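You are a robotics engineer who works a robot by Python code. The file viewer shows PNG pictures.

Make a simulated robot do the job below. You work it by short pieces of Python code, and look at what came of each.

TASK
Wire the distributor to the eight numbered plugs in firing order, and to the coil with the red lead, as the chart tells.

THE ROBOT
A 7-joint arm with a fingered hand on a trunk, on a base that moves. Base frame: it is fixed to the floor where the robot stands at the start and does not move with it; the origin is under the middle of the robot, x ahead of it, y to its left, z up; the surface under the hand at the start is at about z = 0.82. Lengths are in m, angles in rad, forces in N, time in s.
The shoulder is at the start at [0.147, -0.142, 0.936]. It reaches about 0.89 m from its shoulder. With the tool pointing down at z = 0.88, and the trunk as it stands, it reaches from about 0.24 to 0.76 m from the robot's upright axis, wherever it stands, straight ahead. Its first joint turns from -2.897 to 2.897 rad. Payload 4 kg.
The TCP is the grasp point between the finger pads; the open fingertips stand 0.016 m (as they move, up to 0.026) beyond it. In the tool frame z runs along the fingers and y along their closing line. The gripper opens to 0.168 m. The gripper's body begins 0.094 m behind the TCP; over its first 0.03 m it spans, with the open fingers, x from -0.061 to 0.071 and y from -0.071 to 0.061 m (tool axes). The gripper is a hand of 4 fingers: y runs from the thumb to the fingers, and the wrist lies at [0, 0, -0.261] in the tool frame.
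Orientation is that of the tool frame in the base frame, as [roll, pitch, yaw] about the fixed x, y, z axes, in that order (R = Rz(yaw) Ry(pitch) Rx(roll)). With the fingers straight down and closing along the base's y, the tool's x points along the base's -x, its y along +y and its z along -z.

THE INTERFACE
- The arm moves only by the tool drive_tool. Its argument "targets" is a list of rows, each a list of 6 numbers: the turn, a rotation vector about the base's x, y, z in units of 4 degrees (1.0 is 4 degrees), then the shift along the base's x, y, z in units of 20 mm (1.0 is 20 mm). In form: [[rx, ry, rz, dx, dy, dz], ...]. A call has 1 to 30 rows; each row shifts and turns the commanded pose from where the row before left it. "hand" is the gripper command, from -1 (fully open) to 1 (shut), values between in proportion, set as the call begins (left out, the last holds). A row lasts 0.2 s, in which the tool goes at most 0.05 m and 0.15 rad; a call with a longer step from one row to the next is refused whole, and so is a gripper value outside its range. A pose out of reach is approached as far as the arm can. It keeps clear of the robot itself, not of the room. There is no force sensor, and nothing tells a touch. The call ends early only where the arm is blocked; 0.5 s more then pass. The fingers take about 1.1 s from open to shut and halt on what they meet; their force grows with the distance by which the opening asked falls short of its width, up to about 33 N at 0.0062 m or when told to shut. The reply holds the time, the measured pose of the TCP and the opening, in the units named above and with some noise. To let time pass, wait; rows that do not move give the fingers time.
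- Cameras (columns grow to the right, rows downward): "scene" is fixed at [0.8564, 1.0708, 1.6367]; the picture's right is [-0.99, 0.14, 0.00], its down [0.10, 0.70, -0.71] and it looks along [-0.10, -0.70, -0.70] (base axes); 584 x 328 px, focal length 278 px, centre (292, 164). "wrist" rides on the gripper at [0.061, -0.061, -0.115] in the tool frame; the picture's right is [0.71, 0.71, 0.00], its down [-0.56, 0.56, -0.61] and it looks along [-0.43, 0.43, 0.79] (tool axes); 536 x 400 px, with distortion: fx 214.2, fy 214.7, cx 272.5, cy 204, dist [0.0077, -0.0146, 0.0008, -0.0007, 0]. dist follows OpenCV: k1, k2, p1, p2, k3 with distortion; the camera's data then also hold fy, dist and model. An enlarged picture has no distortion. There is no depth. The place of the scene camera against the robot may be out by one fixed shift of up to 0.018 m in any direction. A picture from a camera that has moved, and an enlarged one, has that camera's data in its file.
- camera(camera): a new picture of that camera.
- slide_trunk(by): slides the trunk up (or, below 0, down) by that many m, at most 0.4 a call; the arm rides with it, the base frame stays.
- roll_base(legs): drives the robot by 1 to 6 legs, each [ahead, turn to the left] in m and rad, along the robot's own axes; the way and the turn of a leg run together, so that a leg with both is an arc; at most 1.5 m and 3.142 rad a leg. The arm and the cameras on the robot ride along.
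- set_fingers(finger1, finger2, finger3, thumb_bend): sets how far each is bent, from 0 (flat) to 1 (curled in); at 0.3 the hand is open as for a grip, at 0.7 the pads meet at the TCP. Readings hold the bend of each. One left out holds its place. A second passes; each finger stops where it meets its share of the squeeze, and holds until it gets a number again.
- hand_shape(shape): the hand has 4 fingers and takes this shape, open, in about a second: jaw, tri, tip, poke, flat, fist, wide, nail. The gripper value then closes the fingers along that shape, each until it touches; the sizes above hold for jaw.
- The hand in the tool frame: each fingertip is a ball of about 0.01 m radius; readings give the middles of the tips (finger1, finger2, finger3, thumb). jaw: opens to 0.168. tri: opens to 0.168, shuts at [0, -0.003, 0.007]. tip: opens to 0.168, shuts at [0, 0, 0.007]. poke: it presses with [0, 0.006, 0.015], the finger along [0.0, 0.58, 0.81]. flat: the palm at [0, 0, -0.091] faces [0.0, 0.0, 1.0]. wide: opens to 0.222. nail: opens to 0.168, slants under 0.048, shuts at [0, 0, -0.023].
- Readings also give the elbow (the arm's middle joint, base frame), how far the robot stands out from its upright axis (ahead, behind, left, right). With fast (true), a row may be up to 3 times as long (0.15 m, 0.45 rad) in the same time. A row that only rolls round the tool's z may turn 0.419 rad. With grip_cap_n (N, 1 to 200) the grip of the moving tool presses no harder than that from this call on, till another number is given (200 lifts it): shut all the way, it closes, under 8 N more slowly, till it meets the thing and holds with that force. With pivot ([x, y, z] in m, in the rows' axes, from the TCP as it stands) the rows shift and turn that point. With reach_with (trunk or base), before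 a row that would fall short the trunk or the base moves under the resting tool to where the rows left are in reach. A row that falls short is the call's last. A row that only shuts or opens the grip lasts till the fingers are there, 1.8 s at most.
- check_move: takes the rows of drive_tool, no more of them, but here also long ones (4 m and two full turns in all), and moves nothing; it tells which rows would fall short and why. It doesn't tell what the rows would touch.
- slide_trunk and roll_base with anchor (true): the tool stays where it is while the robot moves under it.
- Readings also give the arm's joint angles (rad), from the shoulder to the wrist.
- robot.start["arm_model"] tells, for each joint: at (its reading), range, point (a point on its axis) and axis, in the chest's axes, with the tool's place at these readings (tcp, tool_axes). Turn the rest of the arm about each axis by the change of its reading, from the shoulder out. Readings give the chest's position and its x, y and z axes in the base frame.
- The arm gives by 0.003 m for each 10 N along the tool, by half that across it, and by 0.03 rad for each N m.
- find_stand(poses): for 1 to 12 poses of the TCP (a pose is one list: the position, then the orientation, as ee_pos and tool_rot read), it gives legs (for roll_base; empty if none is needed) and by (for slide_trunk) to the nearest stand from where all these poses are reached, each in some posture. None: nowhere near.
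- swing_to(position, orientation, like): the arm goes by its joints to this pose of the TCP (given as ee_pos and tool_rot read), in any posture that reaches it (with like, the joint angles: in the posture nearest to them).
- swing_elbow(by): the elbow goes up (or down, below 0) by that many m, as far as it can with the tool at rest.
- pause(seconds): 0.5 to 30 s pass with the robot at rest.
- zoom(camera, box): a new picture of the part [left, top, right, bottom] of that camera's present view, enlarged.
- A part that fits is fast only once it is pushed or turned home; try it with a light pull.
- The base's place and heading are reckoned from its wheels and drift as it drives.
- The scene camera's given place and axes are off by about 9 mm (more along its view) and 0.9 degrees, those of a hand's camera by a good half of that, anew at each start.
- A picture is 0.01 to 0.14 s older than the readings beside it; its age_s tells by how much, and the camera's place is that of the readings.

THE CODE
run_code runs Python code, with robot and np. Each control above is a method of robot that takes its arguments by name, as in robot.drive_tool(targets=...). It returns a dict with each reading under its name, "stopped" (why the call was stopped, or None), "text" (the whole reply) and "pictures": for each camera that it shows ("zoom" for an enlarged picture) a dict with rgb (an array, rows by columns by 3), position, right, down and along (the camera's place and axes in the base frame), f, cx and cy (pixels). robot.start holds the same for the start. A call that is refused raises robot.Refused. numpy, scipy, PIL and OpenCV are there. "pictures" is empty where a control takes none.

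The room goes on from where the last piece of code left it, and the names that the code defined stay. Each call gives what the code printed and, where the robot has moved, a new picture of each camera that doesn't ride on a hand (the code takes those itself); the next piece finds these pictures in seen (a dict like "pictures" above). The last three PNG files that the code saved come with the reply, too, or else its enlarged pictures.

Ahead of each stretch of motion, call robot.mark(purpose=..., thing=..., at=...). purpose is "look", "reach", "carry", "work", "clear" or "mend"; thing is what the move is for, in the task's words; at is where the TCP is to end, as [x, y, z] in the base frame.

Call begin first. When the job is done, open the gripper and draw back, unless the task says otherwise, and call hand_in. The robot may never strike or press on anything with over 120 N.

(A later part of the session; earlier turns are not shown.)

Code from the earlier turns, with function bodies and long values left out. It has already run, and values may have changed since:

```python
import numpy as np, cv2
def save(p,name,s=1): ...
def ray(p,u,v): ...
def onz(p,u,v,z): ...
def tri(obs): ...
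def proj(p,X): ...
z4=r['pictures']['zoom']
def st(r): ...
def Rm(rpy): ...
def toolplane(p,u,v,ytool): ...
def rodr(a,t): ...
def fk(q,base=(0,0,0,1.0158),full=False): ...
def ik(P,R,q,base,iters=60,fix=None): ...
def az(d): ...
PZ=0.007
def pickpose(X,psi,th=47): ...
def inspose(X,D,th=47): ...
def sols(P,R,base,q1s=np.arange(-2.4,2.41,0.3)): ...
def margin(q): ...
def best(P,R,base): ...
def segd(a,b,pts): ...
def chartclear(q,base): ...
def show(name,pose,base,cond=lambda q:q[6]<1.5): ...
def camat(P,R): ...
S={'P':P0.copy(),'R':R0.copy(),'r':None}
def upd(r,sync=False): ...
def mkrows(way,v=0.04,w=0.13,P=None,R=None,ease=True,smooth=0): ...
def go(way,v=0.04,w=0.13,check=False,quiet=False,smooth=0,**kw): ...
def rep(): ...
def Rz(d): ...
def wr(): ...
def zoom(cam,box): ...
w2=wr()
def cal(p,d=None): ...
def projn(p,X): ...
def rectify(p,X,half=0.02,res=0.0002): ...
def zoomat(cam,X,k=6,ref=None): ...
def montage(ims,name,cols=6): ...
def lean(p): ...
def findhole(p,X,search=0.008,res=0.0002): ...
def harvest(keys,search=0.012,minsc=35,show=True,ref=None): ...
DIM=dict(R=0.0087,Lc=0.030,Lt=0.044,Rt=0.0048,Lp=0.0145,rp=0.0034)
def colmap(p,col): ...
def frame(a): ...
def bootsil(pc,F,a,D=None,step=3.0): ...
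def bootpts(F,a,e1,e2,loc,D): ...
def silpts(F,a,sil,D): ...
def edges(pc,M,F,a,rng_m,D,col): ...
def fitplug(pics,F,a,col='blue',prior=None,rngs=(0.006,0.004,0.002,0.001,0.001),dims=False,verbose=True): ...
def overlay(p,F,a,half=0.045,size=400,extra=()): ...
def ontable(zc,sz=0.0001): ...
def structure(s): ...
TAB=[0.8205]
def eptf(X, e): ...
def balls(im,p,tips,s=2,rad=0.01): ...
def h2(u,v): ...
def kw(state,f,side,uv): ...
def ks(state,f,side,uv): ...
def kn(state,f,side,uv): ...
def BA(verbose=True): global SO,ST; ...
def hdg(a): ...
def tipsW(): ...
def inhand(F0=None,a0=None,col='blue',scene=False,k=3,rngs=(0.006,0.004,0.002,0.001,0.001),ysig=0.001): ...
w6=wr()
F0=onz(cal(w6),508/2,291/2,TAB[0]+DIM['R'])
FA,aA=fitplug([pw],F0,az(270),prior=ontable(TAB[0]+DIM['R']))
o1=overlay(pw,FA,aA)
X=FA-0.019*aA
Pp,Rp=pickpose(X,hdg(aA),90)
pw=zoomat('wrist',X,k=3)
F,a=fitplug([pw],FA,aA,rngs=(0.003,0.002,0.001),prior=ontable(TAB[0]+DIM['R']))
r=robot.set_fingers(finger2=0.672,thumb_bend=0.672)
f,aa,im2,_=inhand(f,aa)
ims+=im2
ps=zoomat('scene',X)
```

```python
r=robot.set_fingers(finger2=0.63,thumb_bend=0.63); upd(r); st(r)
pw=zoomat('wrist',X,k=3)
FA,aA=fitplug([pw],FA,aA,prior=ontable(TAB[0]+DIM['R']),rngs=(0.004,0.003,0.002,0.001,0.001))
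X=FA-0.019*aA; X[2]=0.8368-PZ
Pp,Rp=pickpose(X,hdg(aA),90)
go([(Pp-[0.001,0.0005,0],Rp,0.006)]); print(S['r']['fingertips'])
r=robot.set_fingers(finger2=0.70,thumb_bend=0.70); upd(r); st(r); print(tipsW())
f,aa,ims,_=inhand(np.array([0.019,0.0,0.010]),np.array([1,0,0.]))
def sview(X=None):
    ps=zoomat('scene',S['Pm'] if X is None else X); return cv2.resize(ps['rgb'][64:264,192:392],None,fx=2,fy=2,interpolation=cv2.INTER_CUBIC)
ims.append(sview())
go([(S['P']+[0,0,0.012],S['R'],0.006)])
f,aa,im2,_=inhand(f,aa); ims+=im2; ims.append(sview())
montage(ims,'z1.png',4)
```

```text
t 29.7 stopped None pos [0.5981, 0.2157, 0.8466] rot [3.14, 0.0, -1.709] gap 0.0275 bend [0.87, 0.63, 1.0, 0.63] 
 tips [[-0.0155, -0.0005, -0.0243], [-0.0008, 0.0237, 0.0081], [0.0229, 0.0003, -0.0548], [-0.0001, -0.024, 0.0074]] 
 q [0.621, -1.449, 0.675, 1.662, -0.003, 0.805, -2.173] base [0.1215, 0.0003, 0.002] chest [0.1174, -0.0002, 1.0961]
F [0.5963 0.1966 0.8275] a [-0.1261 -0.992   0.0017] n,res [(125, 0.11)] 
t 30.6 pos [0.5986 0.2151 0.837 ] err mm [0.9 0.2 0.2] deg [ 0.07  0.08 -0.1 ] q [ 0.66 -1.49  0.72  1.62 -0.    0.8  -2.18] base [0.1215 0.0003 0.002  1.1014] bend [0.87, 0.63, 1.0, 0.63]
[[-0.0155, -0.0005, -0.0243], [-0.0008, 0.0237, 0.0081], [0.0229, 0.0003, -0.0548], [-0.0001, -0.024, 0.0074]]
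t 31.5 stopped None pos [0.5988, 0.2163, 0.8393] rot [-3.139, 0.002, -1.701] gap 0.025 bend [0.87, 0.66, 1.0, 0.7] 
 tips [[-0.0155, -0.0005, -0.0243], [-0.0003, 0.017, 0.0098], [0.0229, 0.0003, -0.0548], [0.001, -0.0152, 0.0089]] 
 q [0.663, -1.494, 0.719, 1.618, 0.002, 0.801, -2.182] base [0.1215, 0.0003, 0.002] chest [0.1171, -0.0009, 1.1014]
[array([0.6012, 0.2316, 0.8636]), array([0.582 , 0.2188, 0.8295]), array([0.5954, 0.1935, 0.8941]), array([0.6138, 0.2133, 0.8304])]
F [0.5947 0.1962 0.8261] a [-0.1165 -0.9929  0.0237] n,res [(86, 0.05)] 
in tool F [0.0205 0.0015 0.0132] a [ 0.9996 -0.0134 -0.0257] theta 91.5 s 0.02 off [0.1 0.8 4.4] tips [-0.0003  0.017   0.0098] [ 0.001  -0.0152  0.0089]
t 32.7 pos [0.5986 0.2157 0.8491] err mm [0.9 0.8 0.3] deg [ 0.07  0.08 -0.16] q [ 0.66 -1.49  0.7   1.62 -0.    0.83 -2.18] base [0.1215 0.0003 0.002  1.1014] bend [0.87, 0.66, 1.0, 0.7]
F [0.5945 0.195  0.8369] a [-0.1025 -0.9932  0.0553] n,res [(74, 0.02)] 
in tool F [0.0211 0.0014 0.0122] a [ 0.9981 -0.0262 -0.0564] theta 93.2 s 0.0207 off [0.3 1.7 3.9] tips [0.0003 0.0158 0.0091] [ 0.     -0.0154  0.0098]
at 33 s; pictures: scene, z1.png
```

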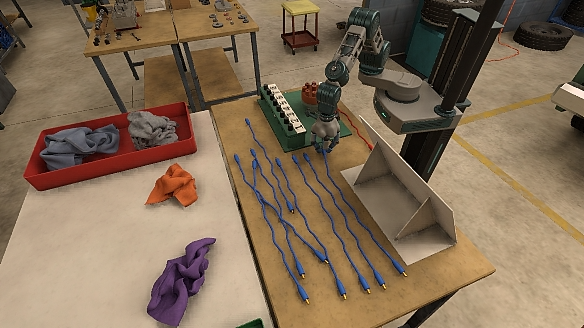

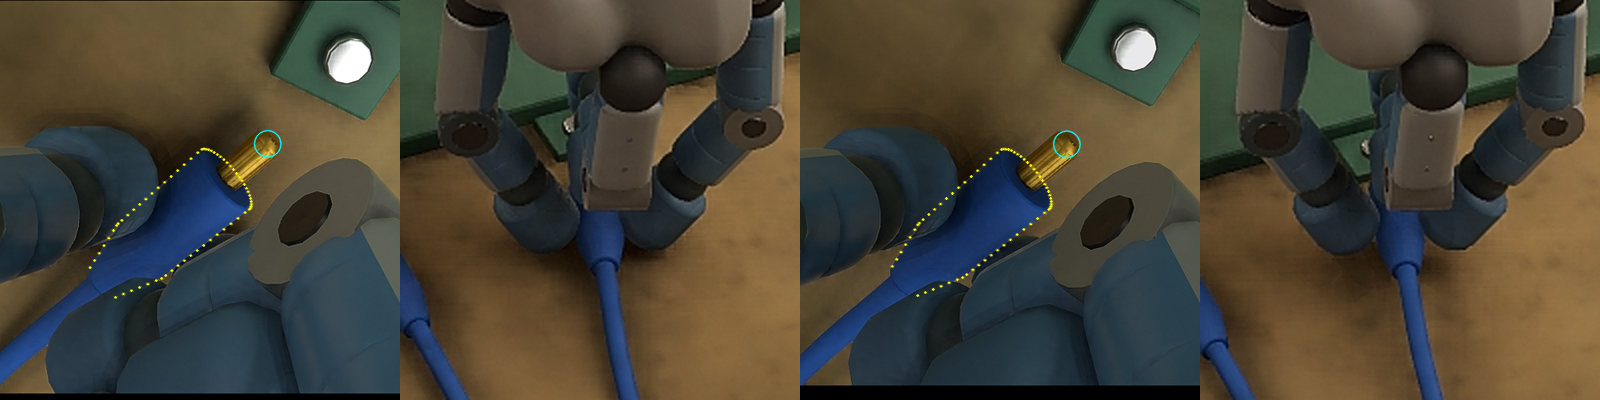

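```python
XS=np.array([0.583,0.214,0.8415-PZ]); PSI=215
Ps,Rs=pickpose(XS,PSI,90)
robot.mark(purpose='carry',thing='first blue lead, near plug, turned for the slanted grip',at=[float(x) for x in Ps])
go([(Ps+[0,0,0.008],Rs),(Ps,Rs,0.008)])
f,aa,ims,_=inhand(f,aa); ims.append(sview())
montage(ims,'z1.png',4)
for th in [47,50]:
    print(th,robot.check_move(targets=mkrows([pickpose(XS-[0,0,0.003],PSI,th)])[0])['text'])
show('S1',pickpose(XS,PSI,47),S['base'])
```

```text
t 34.8 pos [0.5834 0.2147 0.8423] err mm [0.4 0.7 0.8] deg [ 0.1  -0.21  0.16] q [ 0.65 -1.5   0.67  1.7   0.    0.77 -1.33] base [0.1215 0.0003 0.002  1.1014] bend [0.87, 0.66, 1.0, 0.7]
F [0.5694 0.203  0.8184] a [-0.6236 -0.4902 -0.6089] n,res [(79, 0.17)] 
in tool F [ 0.0183 -0.0015  0.0238] a [ 0.7946 -0.0414  0.6057] theta 52.7 s 0.0231 off [-0.2 -0.5  0.2] tips [0.0003 0.0158 0.0091] [-0.0002 -0.0159  0.0101]
47 every row is in reach
fingertips at the last pose, as now bent (base frame): [[0.612, 0.234, 0.844], [0.574, 0.227, 0.831], [0.606, 0.229, 0.893], [0.592, 0.201, 0.83]]
50 every row is in reach
fingertips at the last pose, as now bent (base frame): [[0.611, 0.233, 0.846], [0.574, 0.227, 0.831], [0.603, 0.227, 0.894], [0.592, 0.2, 0.83]]
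S1 q1 range -1.2 0.3 m 0.46 [-0.6   0.01  1.08  1.25  0.65  1.55 -2.23] chart [0.06 0.08 0.05 0.09 0.05 0.08]
at 36 s; pictures: scene, z1.png
```

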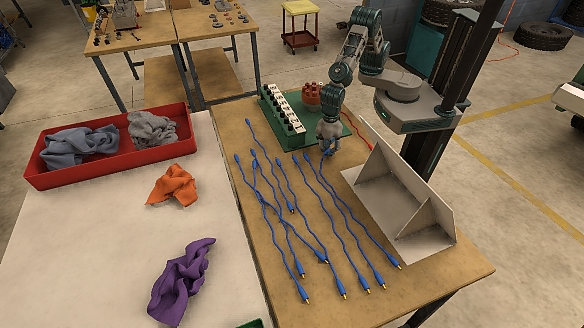

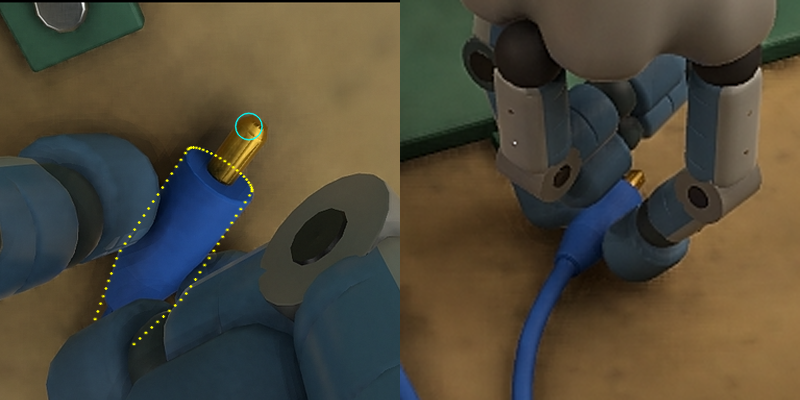

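```python
def ontab(F0,a0,col='blue',k=3,scene=False,rngs=(0.006,0.004,0.003,0.002,0.001,0.001),sz=0.0003):
    pics=[zoomat('wrist',F0-0.008*a0,k=k)]
    if scene: pics.append(zoomat('scene',F0))
    F,a=fitplug(pics,F0,a0,col,ontable(TAB[0]+DIM['R'],sz),rngs)
    f=S['Rm'].T@(F-S['Pm']); aa=S['Rm'].T@a
    print('heading',round(hdg(a),1),'in tool',f,aa)
    return F,a,[overlay(p,F,a) for p in pics]
F,a,ims=ontab(S['Pm']+S['Rm']@[0.021,-0.004,0.013],az(PSI+13),sz=0.002)
r=robot.set_fingers(finger2=0.9,thumb_bend=0.9); upd(r); st(r)
F,a,im2=ontab(F,a,sz=0.002); ims+=im2; ims.append(sview())
montage(ims,'z1.png',4)
```

```text
F [0.5694 0.1989 0.8258] a [-0.6508 -0.7592  0.0001] n,res [(75, 0.03)] 
heading 229.4 in tool [ 0.0206 -0.0048  0.0164] [ 0.9693 -0.246  -0.0038]
t 38.2 stopped None pos [0.5835, 0.2149, 0.8424] rot [3.141, 0.004, -2.528] gap 0.0186 bend [0.87, 0.63, 1.0, 0.74] 
 tips [[-0.0155, -0.0005, -0.0243], [0.0005, 0.0221, 0.0105], [0.0229, 0.0003, -0.0548], [-0.0004, -0.0065, 0.0036]] 
 q [0.648, -1.503, 0.67, 1.7, 0.0, 0.768, -1.33] base [0.1215, 0.0003, 0.002] chest [0.1175, -0.0006, 1.1014]
F [0.574  0.1963 0.8262] a [-0.4385 -0.8987  0.0001] n,res [(14, 0.16)] 
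heading 244.0 in tool [ 0.0186 -0.0098  0.0161] [ 0.876  -0.4823 -0.0039]
at 39 s; pictures: scene, z1.png
```

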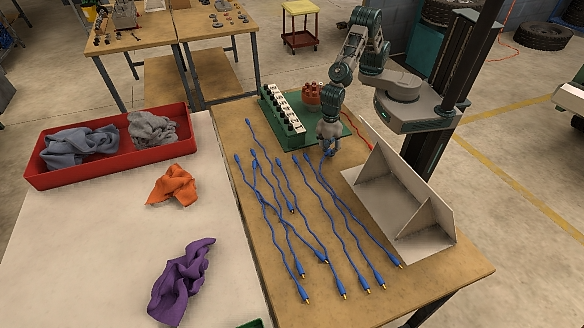

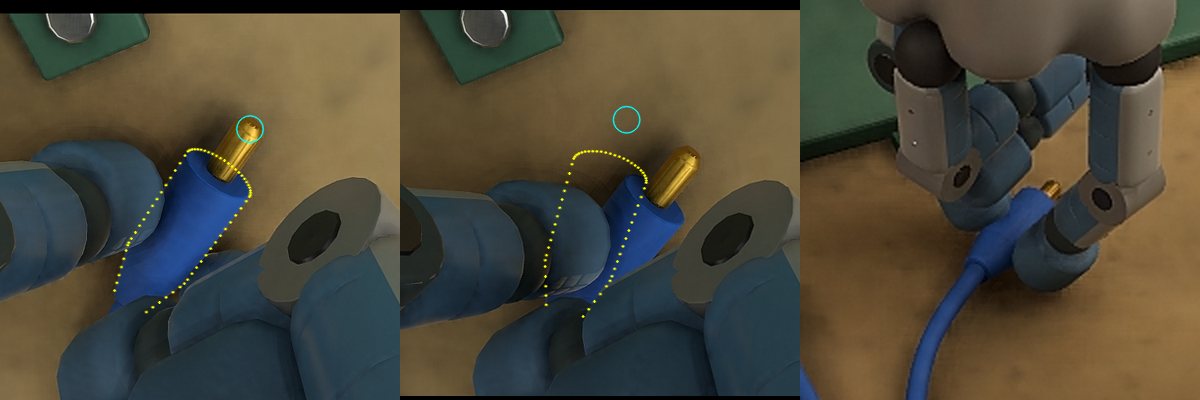

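```python
robot.mark(purpose='reach',thing='first blue lead, slanted grip on the near plug',at=[0.585,0.215,0.836])
r=robot.set_fingers(finger2=0.6,thumb_bend=0.6); upd(r); st(r)
w7=wr(); save(zoomat('wrist',S['Pm'],k=2,ref=w7),'z2.png')
F,a,ims=ontab(S['Pm']+S['Rm']@[0.020,0.002,0.014],az(PSI+15),rngs=(0.01,0.008,0.006,0.004,0.002,0.001,0.001)); ims.append(sview())
montage(ims,'z1.png',4)
```

```text
t 40.3 stopped None pos [0.5836, 0.2148, 0.8423] rot [3.141, 0.004, -2.528] gap 0.0317 bend [0.87, 0.6, 1.0, 0.59] 
 tips [[-0.0155, -0.0005, -0.0243], [0.0006, 0.0303, 0.0083], [0.0229, 0.0003, -0.0548], [-0.0001, -0.0307, 0.0065]] 
 q [0.648, -1.503, 0.672, 1.7, 0.002, 0.768, -1.33] base [0.1215, 0.0003, 0.002] chest [0.1175, -0.0006, 1.1014]
F [0.5747 0.1895 0.8267] a [-0.3408 -0.9401  0.0014] n,res [(124, 0.09)] 
heading 250.1 in tool [ 0.0219 -0.0156  0.0155] [ 0.8199 -0.5724 -0.005 ]
at 40 s; pictures: scene, z2.png, z1.png
```

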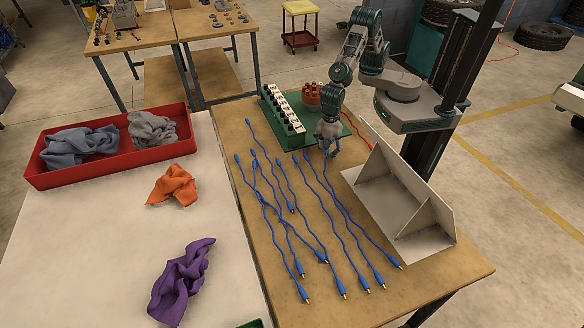

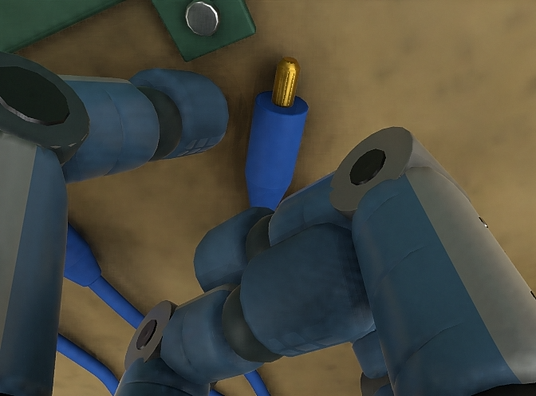

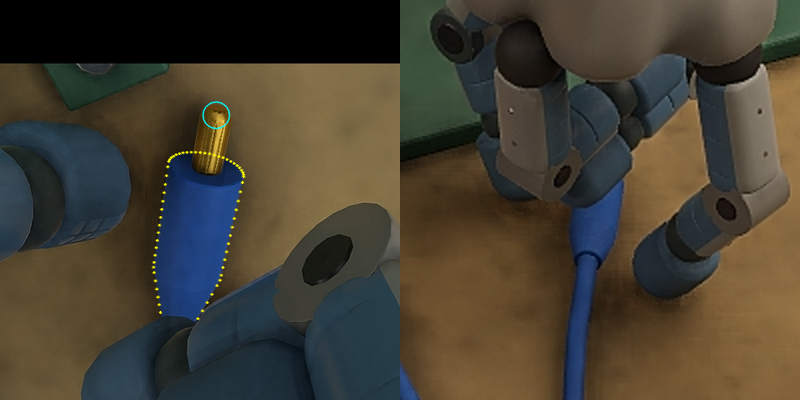

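```python
CH=[np.array([0.377,0.293,0.82]),np.array([0.287,0.708,0.82]),np.array([0.427,0.738,1.09]),np.array([0.520,0.322,1.09])]
print(tri([(cal(w2),285/2,464/2),(cal(z4),393/2,53/2)]))
chpts=np.array([CH[0]+(CH[1]-CH[0])*a+(CH[3]-CH[0])*b for a in np.linspace(0,1,43) for b in np.linspace(0,1,31)])
def skel(q,base):
    P,R,pts,_=fk(q,base,True); zt=R[:,2]
    return np.round([segd(a,b,chpts) for a,b in [(pts[2],pts[3]),(pts[3],pts[4]),(pts[4],pts[5]),(pts[5],P-0.1*zt)]],3)
FA,aA=F.copy(),a.copy()
for psi in [250,240]:
  for th in [47,52]:
    X=FA-0.021*aA; X[2]=0.8315; P,R=pickpose(X,psi,th)
    for j5 in [0.3,0,-0.3,-0.6]:
        q=S['q'].copy(); q[[0,1,2,3,4,5]]=[0,-0.8,1.1,1.1,j5,1.6]
        q,ok=ik(P,R,q,S['base'],fix=4)
        print(psi,th,ok,np.round(q,2),skel(q,S['base']))
```

```text
(array([0.5177, 0.3227, 1.0843]), [0.000134036529883712, 0.00013403652988375997])
250 47 False [ 0.02 -1.03  0.92  1.54  0.3   1.35 -2.03] [0.198 0.03  0.036 0.1  ]
250 47 False [ 0.54 -1.46  1.46  0.43  0.    1.9  -1.81] [0.197 0.093 0.1   0.146]
250 47 False [ 0.44 -1.34  1.51  0.36 -0.3   2.01 -1.53] [0.182 0.097 0.113 0.148]
250 47 True [ 0.35 -1.23  1.47  0.47 -0.6   1.99 -1.27] [0.174 0.104 0.127 0.148]
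250 52 False [ 0.03 -1.02  0.88  1.57  0.3   1.29 -2.05] [0.211 0.042 0.042 0.098]
250 52 False [ 0.57 -1.48  1.5   0.32  0.    1.96 -1.81] [0.2   0.094 0.1   0.142]
250 52 False [ 0.62 -1.52  1.67  0.03 -0.3   2.01 -1.57] [0.21  0.109 0.11  0.129]
250 52 True [ 0.47 -1.35  1.46  0.43 -0.6   1.95 -1.28] [0.193 0.108 0.12  0.133]
240 47 False [ 0.06 -1.01  1.    1.38  0.3   1.47 -1.95] [0.186 0.057 0.068 0.13 ]
240 47 False [ 0.48 -1.37  1.45  0.46  0.    1.93 -1.7 ] [0.194 0.106 0.118 0.162]
240 47 True [ 0.37 -1.23  1.5   0.39 -0.3   2.01 -1.43] [0.18  0.113 0.134 0.168]
240 47 True [ 0.24 -1.04  1.35  0.72 -0.6   1.86 -1.17] [0.174 0.121 0.152 0.168]
240 52 False [ 0.16 -1.11  0.99  1.35  0.3   1.45 -1.95] [0.201 0.063 0.067 0.124]
240 52 False [ 0.54 -1.42  1.54  0.26  0.    1.99 -1.7 ] [0.199 0.108 0.115 0.157]
240 52 True [ 0.5  -1.36  1.48  0.37 -0.3   1.95 -1.43] [0.198 0.115 0.125 0.153]
240 52 True [ 0.38 -1.2   1.34  0.68 -0.6   1.82 -1.17] [0.194 0.127 0.143 0.153]
at 40 s; pictures: none, as the robot has not moved
```

```python
def manifold(P,R,base,seeds=None,step=0.08):
    out=[]
    seeds=seeds or sols(P,R,base,np.arange(-1.8,1.81,0.45))
    for q0 in seeds:
        if any(np.abs(q0-o).max()<0.15 for o in out): continue
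        for sg in (1,-1):
            q=q0.copy(); prev=None
            for it in range(80):
                p,r,pts,axs=fk(q,base,True); J=np.vstack([np.cross(axs,p-pts).T,0.3*axs.T]); n=np.linalg.svd(J)[2][-1]
                n=n*sg if prev is None else n*np.sign(n@prev); prev=n
                qn=q+step*n
                if margin(qn)<0: break
                qn,ok=ik(P,R,qn,base,10)
                if not ok: break
                q=qn
                if it>5 and np.abs(q-q0).max()<0.05: break
                out.append(q.copy())
    return out
for base in [S['base'],(0.17,0,0,1.10)]:
  for psi,th in [(250,48),(242,48)]:
    P,R=pickpose(X,psi,th); M=manifold(P,R,base); print(base[0],psi,th,len(M))
    for q in sorted(M,key=lambda q:q[4])[::max(1,len(M)//10)]: print('  ',np.round(q,2),skel(q,base))
```

```text
0.1215 250 48 44
   [-0.09 -0.63  1.32  0.88 -1.46  1.9  -0.5 ] [0.14  0.115 0.145 0.145]
   [ 0.06 -0.83  1.33  0.81 -1.23  1.88 -0.7 ] [0.153 0.117 0.145 0.145]
   [ 0.17 -0.97  1.35  0.74 -1.04  1.89 -0.87] [0.162 0.115 0.145 0.145]
   [ 0.26 -1.1   1.38  0.66 -0.84  1.91 -1.05] [0.169 0.111 0.139 0.145]
   [ 0.35 -1.22  1.44  0.53 -0.66  1.95 -1.21] [0.176 0.106 0.13  0.145]
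   [-0.51 -0.37  1.    1.47  0.86  1.27 -2.66] [0.14  0.041 0.076 0.145]
   [-0.6  -0.24  1.    1.49  0.87  1.25 -2.7 ] [0.14  0.042 0.077 0.145]
   [-0.34 -0.6   1.04  1.39  0.9   1.33 -2.66] [0.138 0.036 0.074 0.145]
   [-0.82  0.05  1.02  1.46  0.94  1.2  -2.82] [0.134 0.039 0.081 0.145]
   [-0.94  0.2   1.05  1.4   1.01  1.19 -2.92] [0.128 0.035 0.084 0.145]
   [-0.21 -0.78  1.13  1.24  1.09  1.4  -2.83] [0.124 0.025 0.077 0.145]
0.1215 242 48 47
   [-0.19 -0.46  1.31  0.92 -1.46  1.86 -0.45] [0.144 0.127 0.164 0.161]
   [-0.06 -0.63  1.3   0.88 -1.28  1.84 -0.6 ] [0.154 0.13  0.164 0.161]
   [ 0.08 -0.82  1.31  0.83 -1.04  1.83 -0.8 ] [0.165 0.13  0.163 0.161]
   [ 0.18 -0.96  1.32  0.78 -0.84  1.84 -0.98] [0.171 0.126 0.157 0.161]
   [ 0.27 -1.08  1.35  0.69 -0.64  1.87 -1.15] [0.176 0.12  0.148 0.161]
   [ 0.35 -1.2   1.42  0.55 -0.46  1.92 -1.31] [0.18  0.114 0.136 0.161]
   [-0.47 -0.37  1.04  1.39  0.86  1.36 -2.6 ] [0.133 0.05  0.096 0.161]
   [-0.56 -0.25  1.03  1.4   0.88  1.34 -2.64] [0.131 0.051 0.097 0.161]
   [-0.31 -0.59  1.08  1.3   0.93  1.42 -2.63] [0.13  0.045 0.094 0.161]
   [-0.77  0.03  1.06  1.37  0.98  1.3  -2.79] [0.121 0.047 0.101 0.161]
   [-0.26 -0.67  1.14  1.22  1.07  1.45 -2.75] [0.12  0.038 0.096 0.161]
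   [-0.26 -0.67  1.17  1.17  1.18  1.47 -2.86] [0.112 0.033 0.099 0.161]
0.17 250 48 69
   [ 0.1  -0.95  1.29  0.94 -1.42  1.82 -0.43] [0.157 0.13  0.145 0.145]
   [ 0.25 -1.14  1.29  0.88 -1.12  1.81 -0.71] [0.17  0.128 0.145 0.145]
   [ 0.38 -1.32  1.31  0.78 -0.82  1.84 -0.99] [0.18  0.12  0.142 0.145]
   [ 0.53 -1.5   1.41  0.57 -0.5   1.92 -1.28] [0.188 0.108 0.124 0.145]
   [-0.33 -0.66  0.89  1.66  0.55  1.28 -2.27] [0.167 0.062 0.079 0.145]
   [-0.12 -0.94  0.95  1.52  0.57  1.37 -2.26] [0.165 0.055 0.077 0.145]
   [-0.04 -1.04  0.99  1.45  0.62  1.41 -2.29] [0.163 0.051 0.075 0.145]
   [ 0.02 -1.12  1.03  1.38  0.68  1.44 -2.34] [0.159 0.046 0.073 0.145]
   [ 0.06 -1.17  1.06  1.31  0.77  1.47 -2.42] [0.154 0.041 0.071 0.145]
   [-1.18  0.47  0.95  1.59  0.87  1.12 -2.79] [0.142 0.048 0.083 0.145]
   [-1.32  0.65  1.02  1.46  0.98  1.14 -2.93] [0.133 0.04  0.086 0.145]
   [ 0.06 -1.21  1.19  1.12  1.26  1.53 -2.87] [0.122 0.021 0.078 0.145]
0.17 242 48 80
   [ 0.05 -0.83  1.27  0.98 -1.42  1.77 -0.37] [0.166 0.146 0.164 0.161]
   [ 0.23 -1.08  1.26  0.94 -1.01  1.76 -0.75] [0.181 0.143 0.164 0.161]
   [ 0.39 -1.3   1.27  0.85 -0.58  1.78 -1.13] [0.188 0.129 0.15  0.161]
   [ 0.56 -1.53  1.43  0.51 -0.22  1.94 -1.45] [0.193 0.113 0.127 0.161]
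   [-0.04 -0.96  0.98  1.44  0.44  1.44 -2.07] [0.171 0.076 0.098 0.161]
   [-0.52 -0.34  0.87  1.69  0.51  1.27 -2.22] [0.163 0.079 0.102 0.161]
   [-0.73 -0.06  0.87  1.7   0.6   1.23 -2.36] [0.153 0.076 0.102 0.161]
   [ 0.13 -1.2   1.12  1.2   0.76  1.56 -2.34] [0.154 0.058 0.09  0.161]
   [-1.19  0.54  1.    1.48  0.92  1.22 -2.78] [0.128 0.056 0.104 0.161]
   [ 0.09 -1.18  1.18  1.12  1.1   1.58 -2.66] [0.133 0.044 0.092 0.161]
at 40 s; pictures: none, as the robot has not moved
```

```python
for XS,psi in [((0.51,0.2),225),((0.51,0.2),235),((0.47,0.19),215),((0.47,0.19),228),((0.55,0.2),225)]:
    P,R=pickpose((*XS,0.8315),psi,48); M=manifold(P,R,S['base']); print(XS,psi,len(M))
    for q in sorted(M,key=lambda q:abs(q[4]))[:12:3]: print('  ',np.round(q,2),skel(q,S['base']))
```

```text
(0.51, 0.2) 225 91
   [-0.22 -0.56  0.85  1.69  0.01  1.33 -1.58] [0.204 0.085 0.09  0.128]
   [-0.14 -0.66  0.87  1.65 -0.04  1.35 -1.52] [0.206 0.089 0.093 0.128]
   [-0.34 -0.41  0.83  1.74  0.09  1.3  -1.68] [0.2   0.079 0.085 0.128]
   [-0.02 -0.79  0.91  1.57 -0.12  1.39 -1.42] [0.209 0.094 0.099 0.128]
(0.51, 0.2) 235 105
   [ 0.23 -1.19  1.02  1.34  0.    1.52 -1.57] [0.203 0.062 0.065 0.11 ]
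   [ 0.15 -1.11  0.98  1.42  0.04  1.47 -1.62] [0.202 0.059 0.063 0.11 ]
   [ 0.7  -1.69  1.46  0.45  0.05  1.96 -1.59] [0.213 0.068 0.069 0.11 ]
   [ 0.68 -1.66  1.4   0.58  0.06  1.9  -1.61] [0.213 0.066 0.066 0.11 ]
(0.47, 0.19) 215 89
   [-0.56 -0.04  0.73  1.96  0.01  1.18 -1.58] [0.215 0.084 0.084 0.115]
   [-0.48 -0.15  0.73  1.96 -0.04  1.19 -1.52] [0.218 0.088 0.089 0.115]
   [-0.69  0.12  0.73  1.96  0.08  1.18 -1.68] [0.21  0.077 0.078 0.115]
   [-0.36 -0.31  0.75  1.93 -0.11  1.2  -1.42] [0.224 0.095 0.095 0.115]
(0.47, 0.19) 228 103
   [-0.26 -0.58  0.76  1.89 -0.01  1.22 -1.56] [0.218 0.054 0.054 0.089]
   [-0.34 -0.47  0.75  1.92  0.03  1.2  -1.62] [0.216 0.05  0.05  0.089]
   [-0.14 -0.74  0.79  1.82 -0.08  1.26 -1.47] [0.221 0.059 0.059 0.089]
   [-0.47 -0.31  0.73  1.96  0.1   1.18 -1.71] [0.212 0.045 0.045 0.089]
(0.55, 0.2) 225 100
   [ 0.03 -0.81  1.01  1.36 -0.01  1.51 -1.56] [0.197 0.113 0.125 0.163]
   [-0.04 -0.73  0.98  1.42  0.05  1.48 -1.63] [0.194 0.109 0.121 0.163]
   [-0.12 -0.64  0.96  1.47  0.11  1.45 -1.7 ] [0.191 0.105 0.118 0.163]
   [-0.2  -0.54  0.94  1.51  0.17  1.42 -1.76] [0.188 0.101 0.115 0.163]
at 40 s; pictures: none, as the robot has not moved
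```

```python
X=FA-0.020*aA; X[2]=0.8366-PZ
Pp,Rp=pickpose(X,hdg(aA),90)
robot.mark(purpose='mend',thing='first blue lead, near plug swung back: grip it again',at=[float(x) for x in Pp])
go([(np.r_[Pp[:2],0.842]-[0.0008,0.0005,0],Rp),(Pp-[0.0008,0.0005,0],Rp,0.005)]); print(S['r']['fingertips'])
r=robot.set_fingers(finger2=0.80,thumb_bend=0.70); upd(r); st(r); print(tipsW())
F,a,ims=ontab(FA,aA,sz=0.001); ims.append(sview())
montage(ims,'z1.png',4)
```

```text
t 42.2 pos [0.5821 0.209  0.8386] err mm [1.3 1.2 2. ] deg [0.16 0.1  0.03] q [ 0.68 -1.53  0.68  1.7  -0.    0.76 -1.95] base [0.1215 0.0003 0.002  1.1011] bend [0.87, 0.6, 1.0, 0.6]
[[-0.0155, -0.0005, -0.0243], [-0.0001, 0.0297, 0.0065], [0.0229, 0.0003, -0.0548], [-0.0003, -0.031, 0.0062]]
t 43.5 stopped None pos [0.5818, 0.2097, 0.8389] rot [3.141, 0.003, -1.918] gap 0.0231 bend [0.87, 0.71, 1.0, 0.7] 
 tips [[-0.0155, -0.0005, -0.0243], [-0.0003, 0.0121, 0.0015], [0.0229, 0.0003, -0.0548], [0.0004, -0.0125, 0.0087]] 
 q [0.682, -1.531, 0.675, 1.698, -0.002, 0.766, -1.944] base [0.1215, 0.0003, 0.002] chest [0.1173, -0.0007, 1.1011]
[array([0.5875, 0.224 , 0.8632]), array([0.5705, 0.2141, 0.8374]), array([0.5737, 0.1881, 0.8936]), array([0.5934, 0.2051, 0.8302])]
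F [0.5733 0.1912 0.8259] a [-0.3379 -0.9412  0.0001] n,res [(67, 0.11)] 
heading 250.3 in tool [0.0203 0.0017 0.0129] [ 1.     -0.0025 -0.0031]
at 43 s; pictures: scene, z1.png
```

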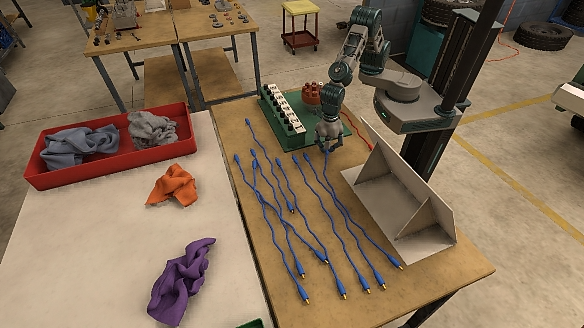

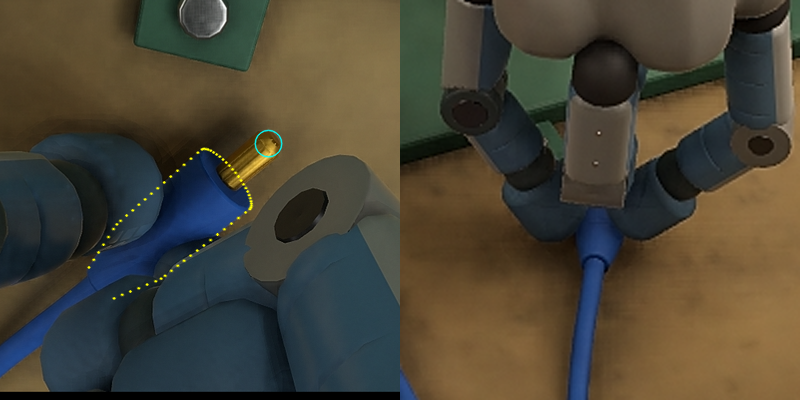

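```python
r=robot.set_fingers(finger2=0.63,thumb_bend=0.63); upd(r); st(r)
F,a,ims=ontab(FA,aA,sz=0.001)
r=robot.set_fingers(finger2=0.70,thumb_bend=0.70); upd(r); st(r); print(tipsW())
F,a,im2=ontab(F,a,sz=0.001); ims+=im2; ims.append(sview())
montage(ims,'z1.png',4)
```

```text
t 44.7 stopped None pos [0.5817, 0.2087, 0.8381] rot [3.14, 0.001, -1.918] gap 0.0275 bend [0.87, 0.64, 1.0, 0.62] 
 tips [[-0.0155, -0.0005, -0.0243], [0.0008, 0.0222, 0.0049], [0.0229, 0.0003, -0.0548], [0.0, -0.0251, 0.0054]] 
 q [0.682, -1.531, 0.679, 1.698, -0.002, 0.763, -1.944] base [0.1215, 0.0003, 0.002] chest [0.1175, -0.0006, 1.1011]
F [0.5746 0.1906 0.8259] a [-0.3428 -0.9394  0.0002] n,res [(112, 0.02)] 
heading 250.0 in tool [0.0195 0.0005 0.0122] [ 1.      0.0027 -0.0012]
t 46.0 stopped None pos [0.5815, 0.2081, 0.8425] rot [3.135, 0.004, -1.917] gap 0.0211 bend [0.87, 0.63, 1.0, 0.69] 
 tips [[-0.0155, -0.0005, -0.0243], [-0.0003, 0.0198, 0.012], [0.0229, 0.0003, -0.0548], [-0.0001, -0.0105, 0.0061]] 
 q [0.682, -1.527, 0.672, 1.695, -0.009, 0.773, -1.944] base [0.1215, 0.0003, 0.002] chest [0.1169, -0.001, 1.1012]
[array([0.5873, 0.2224, 0.8669]), array([0.5629, 0.2152, 0.8306]), array([0.5737, 0.1863, 0.8972]), array([0.5914, 0.2047, 0.8363])]
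F [0.5712 0.1922 0.8253] a [-0.345  -0.9386  0.0003] n,res [(73, 0.06)] 
heading 249.8 in tool [0.0185 0.0041 0.0172] [ 1.      0.006  -0.0043]
at 46 s; pictures: scene, z1.png
```

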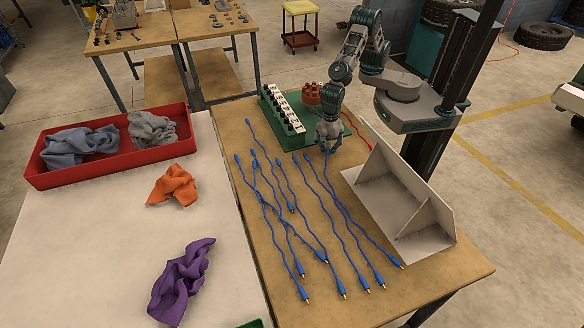

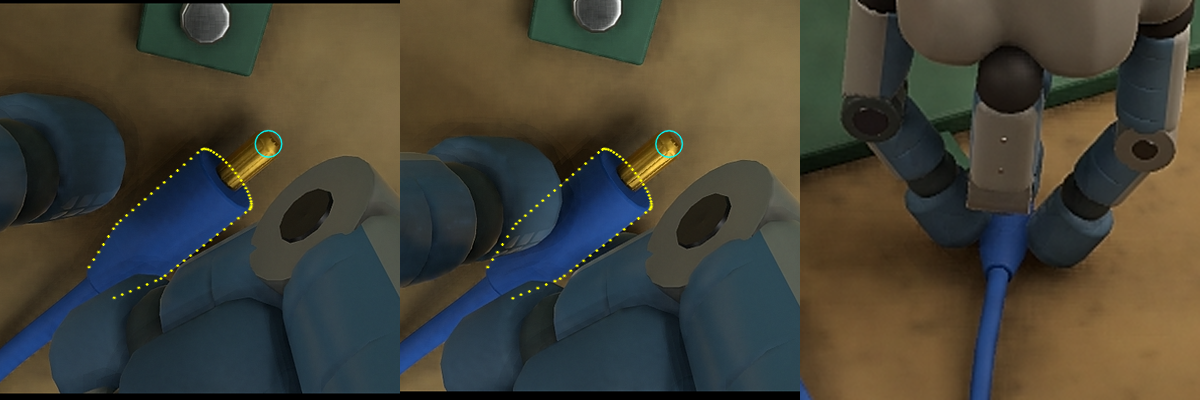

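```python
r=robot.set_fingers(finger2=0.63,thumb_bend=0.63); upd(r); st(r)
go([(S['P']+[0,0,0.0012],S['R'])])
F,a,ims=ontab(FA,aA,sz=0.001)
r=robot.set_fingers(finger2=0.70,thumb_bend=0.68); upd(r); st(r); print(tipsW())
F,a,im2=ontab(F,a,sz=0.001); ims+=im2; ims.append(sview())
montage(ims,'z1.png',4)
```

```text
t 47.6 stopped None pos [0.5812, 0.2104, 0.8407] rot [3.138, 0.002, -1.914] gap 0.0294 bend [0.87, 0.66, 1.0, 0.62] 
 tips [[-0.0155, -0.0005, -0.0243], [0.0, 0.0152, 0.0081], [0.0229, 0.0003, -0.0548], [-0.0005, -0.0263, 0.0068]] 
 q [0.682, -1.529, 0.675, 1.696, -0.009, 0.77, -1.944] base [0.1215, 0.0003, 0.002] chest [0.1171, -0.0007, 1.1011]
t 48.4 pos [0.5842 0.2094 0.842 ] err mm [3.4 1.6 4.2] deg [0.19 0.03 0.03] q [ 0.68 -1.52  0.67  1.69 -0.    0.77 -1.95] base [0.1215 0.0003 0.002  1.1011] bend [0.87, 0.63, 1.0, 0.62]
F [0.577  0.1892 0.826 ] a [-0.3008 -0.9537  0.0002] n,res [(117, 0.02)] 
heading 252.5 in tool [ 0.0215 -0.0001  0.016 ] [ 0.9991 -0.0416 -0.0033]
t 49.7 stopped None pos [0.5837, 0.2095, 0.8393] rot [3.137, 0.001, -1.916] gap 0.0219 bend [0.87, 0.65, 1.0, 0.68] 
 tips [[-0.0155, -0.0005, -0.0243], [-0.0002, 0.0171, 0.0106], [0.0229, 0.0003, -0.0548], [0.0002, -0.0133, 0.0065]] 
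 q [0.681, -1.527, 0.675, 1.695, -0.005, 0.77, -1.944] base [0.1215, 0.0003, 0.002] chest [0.1173, -0.0008, 1.1011]
[array([0.5895, 0.2239, 0.8636]), array([0.5676, 0.2155, 0.8288]), array([0.5759, 0.1879, 0.8941]), array([0.5961, 0.2048, 0.8327])]
F [0.5731 0.1904 0.8281] a [-0.3335 -0.9428 -0.    ] n,res [(81, 0.04)] 
heading 250.5 in tool [0.0216 0.0035 0.0112] [ 1.     -0.0052 -0.001 ]
at 50 s; pictures: scene, z1.png
```

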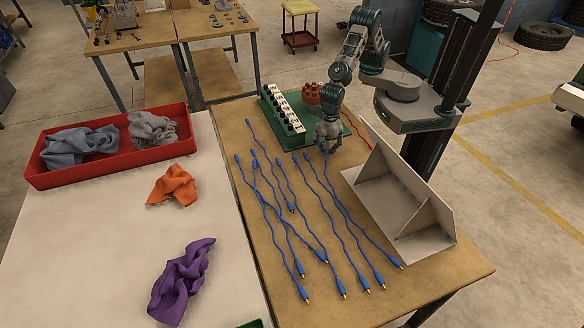

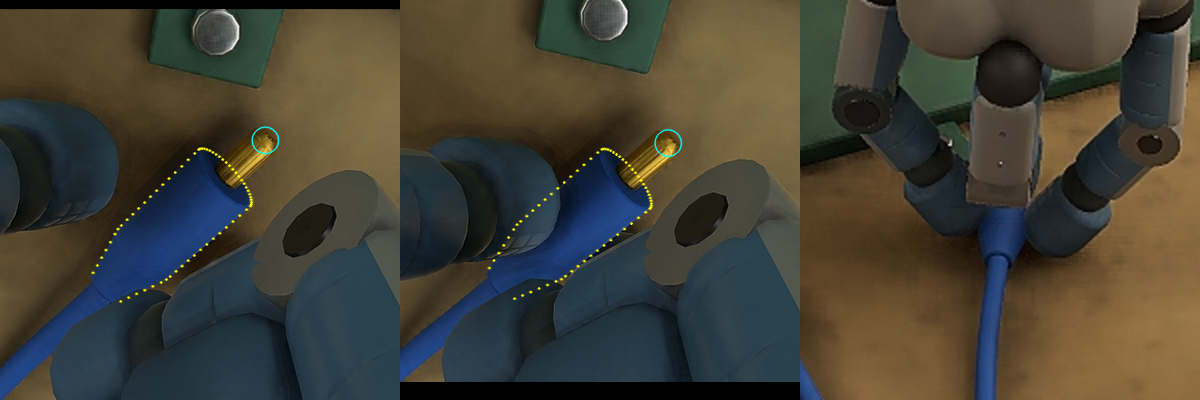

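```python
PZ=0.009
X0=S['P']+PZ*S['R'][:,2]
XS=np.array([0.535,0.192,0.8335])
way=[pickpose(X0+[0,0,0.005],250,90)+(0.01,),pickpose((0.545,0.197,0.835),228,82),pickpose(XS,224,50)]
robot.mark(purpose='carry',thing='first blue lead, near plug, into the slanted grip',at=[float(x) for x in way[-1][0]])
go(way,check=True)
go(way,w=0.11); st(S['r']); print(skel(S['q'],S['base']))
w8=wr(); save(zoomat('wrist',S['Pm'],k=2,ref=w8),'z2.png')
ps=zoomat('scene',S['Pm']+[0,0,0.02],k=5); save(ps,'z1.png',2)
```

```text
9 every row is in reach
fingertips at the last pose, as now bent (base frame): [[0.56, 0.216, 0.85], [0.524, 0.205, 0.834], [0.553, 0.209, 0.898], [0.547, 0.185, 0.838]]
t 52.7 pos [0.5395 0.1973 0.8437] err mm [0.3 1.3 3.3] deg [0.11 0.18 0.27] q [ 0.19 -0.98  0.99  1.34 -0.21  1.51 -1.35] base [0.1215 0.0003 0.002  1.1011] bend [0.87, 0.69, 1.0, 0.66]
t 52.7 stopped None pos [0.5395, 0.1973, 0.8437] rot [3.137, -0.699, -2.366] gap 0.0238 bend [0.87, 0.69, 1.0, 0.66] 
 tips [[-0.0155, -0.0005, -0.0243], [-0.0008, 0.0097, 0.0097], [0.0229, 0.0003, -0.0548], [-0.0011, -0.0174, 0.0074]] 
 q [0.187, -0.976, 0.99, 1.342, -0.208, 1.506, -1.351] base [0.1215, 0.0003, 0.002] chest [0.1173, -0.0005, 1.1011]
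[0.221 0.126 0.13  0.149]
at 53 s; pictures: scene, z2.png, z1.png
```

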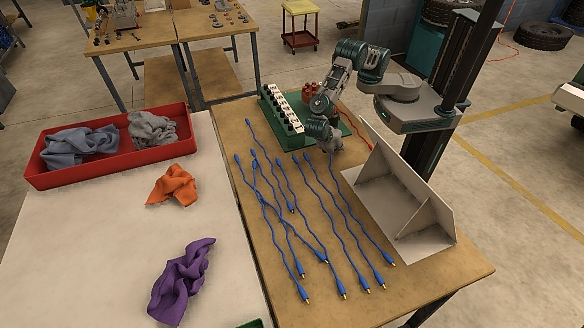

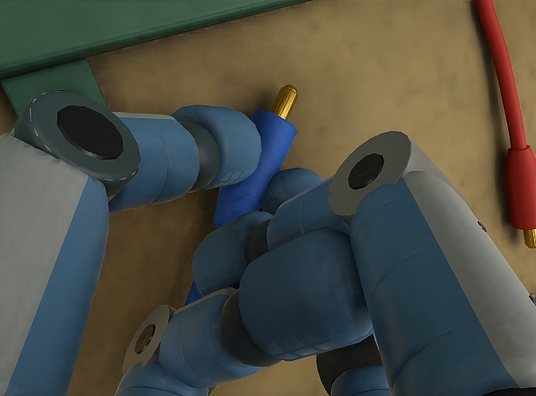

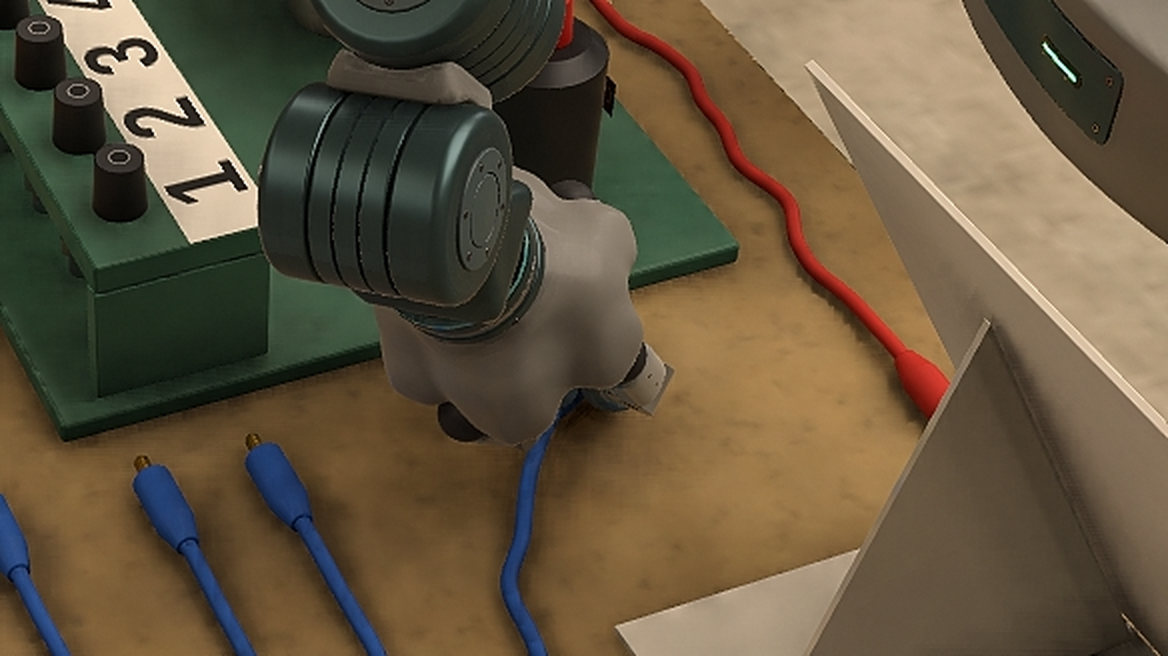

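```python
r=robot.set_fingers(finger2=0.62,thumb_bend=0.62); upd(r); st(r); rep()
w8=wr(); save(zoomat('wrist',S['Pm'],k=2,ref=w8),'z2.png')
F,a,ims=ontab(np.array([0.523,0.174,0.8277]),az(235),rngs=(0.01,0.008,0.006,0.004,0.002,0.001,0.001)); print(tipsW())
montage(ims,'z1.png',4)
```

```text
t 53.9 stopped None pos [0.5407, 0.1959, 0.8424] rot [3.137, -0.699, -2.366] gap 0.0287 bend [0.87, 0.61, 1.0, 0.62] 
 tips [[-0.0155, -0.0005, -0.0243], [-0.0006, 0.0279, 0.0076], [0.0229, 0.0003, -0.0548], [-0.0001, -0.0269, 0.0067]] 
 q [0.19, -0.979, 0.991, 1.344, -0.206, 1.503, -1.354] base [0.1215, 0.0003, 0.002] chest [0.1175, -0.0006, 1.1011]
t 53.9 pos [0.5407 0.1959 0.8424] err mm [ 1.5 -0.1  2. ] deg [0.11 0.18 0.27] q [ 0.19 -0.98  0.99  1.34 -0.21  1.5  -1.35] base [0.1215 0.0003 0.002  1.1011] bend [0.87, 0.61, 1.0, 0.62]
F [0.53   0.1681 0.8275] a [-0.4087 -0.9127  0.    ] n,res [(110, 0.02)] 
heading 245.9 in tool [ 0.0111 -0.0125  0.0288] [ 0.7126 -0.3682  0.5972]
[array([0.5608, 0.2147, 0.851 ]), array([0.518 , 0.2128, 0.8363]), array([0.5533, 0.2083, 0.8991]), array([0.5564, 0.1737, 0.8371])]
at 54 s; pictures: scene, z2.png, z1.png
```

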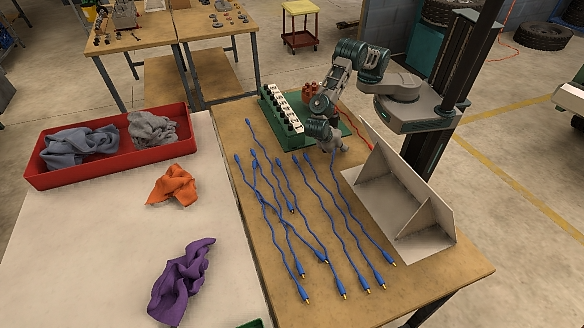

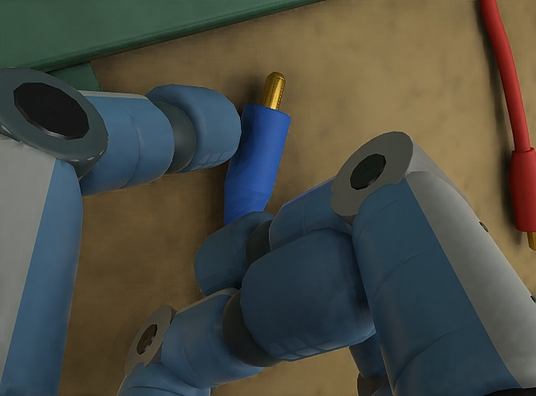

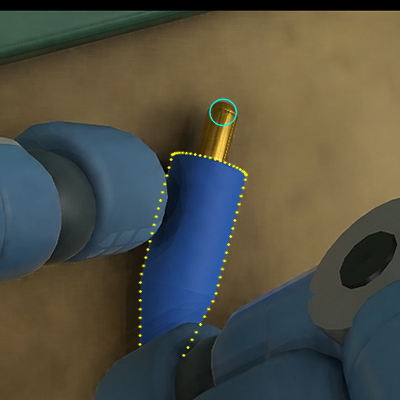

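```python
FA,aA=F.copy(),a.copy()
X=FA-0.021*aA; X[2]=0.8345
P,R=pickpose(X,244,50); M=manifold(P,R,S['base'])
for q in sorted(M,key=lambda q:q[4])[::8]: print('  ',np.round(q,2),skel(q,S['base']))
robot.mark(purpose='reach',thing='first blue lead, slanted grip on the near plug',at=[float(x) for x in P])
go([pickpose(X+[0,0,0.001],236,50)]); print(skel(S['q'],S['base']))
```

```text
[ 0.22 -1.01  1.27  0.95 -1.44  1.78 -0.39] [0.181 0.127 0.109 0.109]
   [ 0.41 -1.24  1.26  0.88 -1.03  1.78 -0.77] [0.201 0.121 0.109 0.109]
   [ 0.59 -1.49  1.32  0.72 -0.57  1.83 -1.19] [0.216 0.102 0.1   0.109]
   [ 0.72 -1.65  1.5   0.34 -0.28  2.   -1.45] [0.219 0.089 0.089 0.109]
   [ 0.04 -1.03  0.92  1.51  0.44  1.38 -2.1 ] [0.201 0.04  0.044 0.109]
   [ 0.16 -1.17  0.98  1.4   0.5   1.44 -2.14] [0.199 0.036 0.04  0.109]
   [-0.74 -0.    0.8   1.8   0.59  1.14 -2.4 ] [0.187 0.042 0.049 0.109]
   [-0.99  0.33  0.85  1.72  0.71  1.12 -2.58] [0.18  0.037 0.048 0.109]
   [ 0.27 -1.34  1.1   1.2   0.82  1.53 -2.43] [0.186 0.018 0.034 0.109]
   [-1.38  0.82  1.02  1.4   1.    1.16 -2.97] [0.158 0.019 0.054 0.109]
t 54.8 pos [0.5435 0.1901 0.8439] err mm [ 1.7 -2.   1.5] deg [0.12 0.16 0.07] q [ 0.22 -1.16  1.    1.31  0.36  1.52 -1.96] base [0.1215 0.0003 0.002  1.0962] bend [0.87, 0.62, 1.0, 0.62]
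[0.203 0.067 0.071 0.129]
at 55 s; pictures: scene
```

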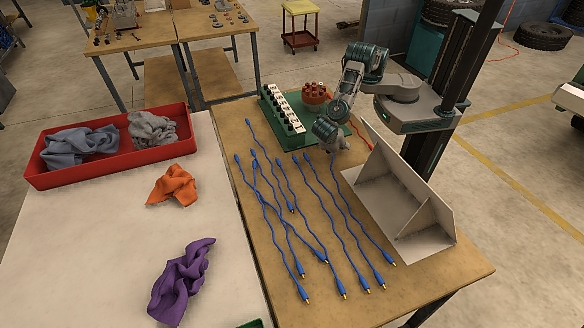

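```python
F,a,ims=ontab(FA,aA)
X=F-0.021*a; X[2]=0.8300
P,R=pickpose(X,236,50)
go([(P-[0.0008,0,0.0008],R,0.004)]); print(tipsW(),skel(S['q'],S['base']))
F,a,im2=ontab(F,a); ims+=im2
r=robot.set_fingers(finger2=0.70,thumb_bend=0.685); upd(r); st(r); print(tipsW())
F,a,im2=ontab(F,a,sz=0.001); ims+=im2
montage(ims,'z1.png',4)
```

```text
F [0.5297 0.1683 0.8273] a [-0.4082 -0.9129  0.0001] n,res [(118, 0.04)] 
heading 245.9 in tool [ 0.0091 -0.0008  0.0293] [ 0.7553 -0.1708  0.6327]
t 55.6 pos [0.5397 0.1927 0.8377] err mm [-1.   0.5  1.6] deg [-0.13  0.    0.24] q [ 0.22 -1.17  1.01  1.31  0.34  1.51 -1.93] base [0.1215 0.0003 0.002  1.0962] bend [0.87, 0.62, 1.0, 0.62]
[array([0.5554, 0.2153, 0.8463]), array([0.5156, 0.2042, 0.8337]), array([0.5493, 0.2077, 0.8944]), array([0.5584, 0.175 , 0.8321])] [0.201 0.064 0.069 0.129]
F [0.529  0.1681 0.8275] a [-0.4122 -0.9111 -0.0001] n,res [(122, 0.04)] 
heading 245.7 in tool [ 0.0136 -0.0048  0.0248] [ 0.7544 -0.1636  0.6357]
t 56.9 stopped None pos [0.5401, 0.1936, 0.84] rot [3.139, -0.701, -2.16] gap 0.0229 bend [0.87, 0.65, 1.0, 0.67] 
 tips [[-0.0155, -0.0005, -0.0243], [-0.0003, 0.0157, 0.0108], [0.0229, 0.0003, -0.0548], [0.0004, -0.0148, 0.0068]] 
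 q [0.22, -1.169, 1.011, 1.309, 0.335, 1.518, -1.93] base [0.1215, 0.0003, 0.002] chest [0.1168, 0.0007, 1.0963]
[array([0.5559, 0.2162, 0.8486]), array([0.5233, 0.1968, 0.8316]), array([0.5499, 0.2085, 0.8966]), array([0.5498, 0.1815, 0.835 ])]
F [0.5296 0.167  0.8275] a [-0.3405 -0.9402  0.    ] n,res [(72, 0.02)] 
heading 250.1 in tool [ 0.0133 -0.0061  0.0276] [ 0.742  -0.241   0.6256]
at 57 s; pictures: scene, z1.png
```

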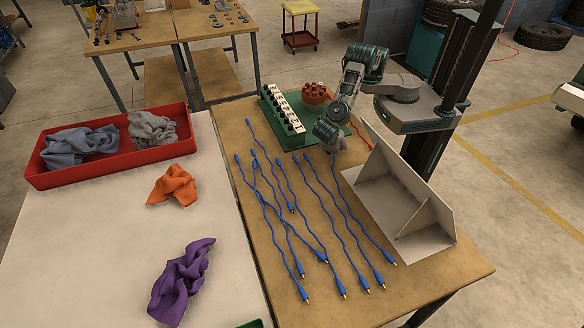

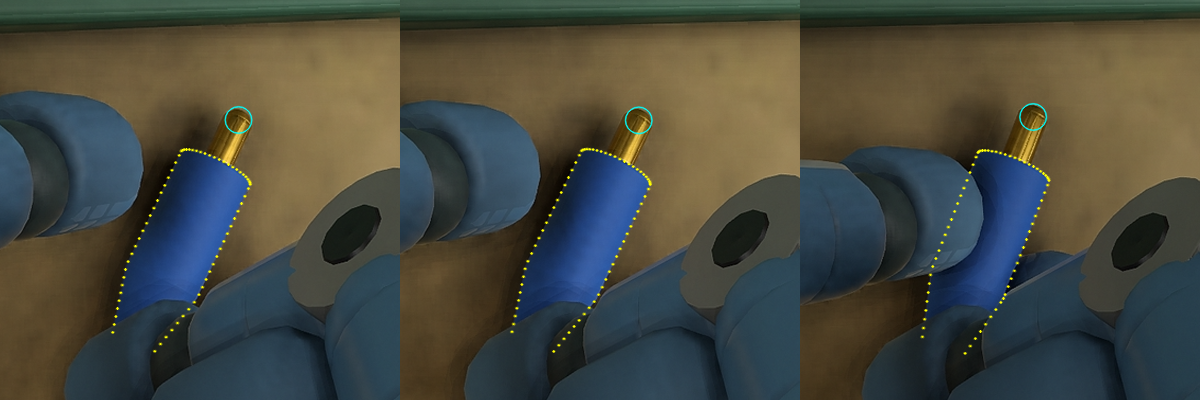

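```python
robot.mark(purpose='carry',thing='first blue lead, near plug, toward the distributor',at=[0.6,-0.08,1.02])
go([(S['P']+[0,-0.005,0.02],S['R'],0.007)]); st(S['r'])
f,aa,ims,_=inhand(np.array([0.0133,-0.006,0.0276]),np.array([0.742,-0.241,0.6256]))
w8=wr(); ims.append(zoomat('wrist',S['Pm'],k=2,ref=w8)['rgb']); ims.append(sview())
montage(ims,'z1.png',4)
```

```text
t 58.4 pos [0.5411 0.188  0.8568] err mm [0.4 0.8 0.7] deg [-0.01 -0.03  0.15] q [ 0.2  -1.16  0.95  1.36  0.41  1.52 -2.  ] base [0.1215 0.0003 0.002  1.0962] bend [0.87, 0.65, 1.0, 0.67]
t 58.4 stopped None pos [0.5411, 0.188, 0.8568] rot [-3.141, -0.698, -2.162] gap 0.0229 bend [0.87, 0.65, 1.0, 0.67] 
 tips [[-0.0155, -0.0005, -0.0243], [-0.0001, 0.0151, 0.0121], [0.0229, 0.0003, -0.0548], [0.0001, -0.0148, 0.0073]] 
 q [0.204, -1.155, 0.949, 1.363, 0.408, 1.522, -2.0] base [0.1215, 0.0003, 0.002] chest [0.1172, 0.0005, 1.0962]
F [0.5315 0.1605 0.8424] a [-0.3141 -0.9493  0.0148] n,res [(75, 0.03)] 
in tool F [ 0.0123 -0.0074  0.0291] a [ 0.7475 -0.2679  0.6079] theta 50.9 s 0.023 off [-4.9 -1.3  5.4] tips [-0.0001  0.0151  0.0121] [ 0.0001 -0.0148  0.0073]
at 58 s; pictures: scene, z1.png
```

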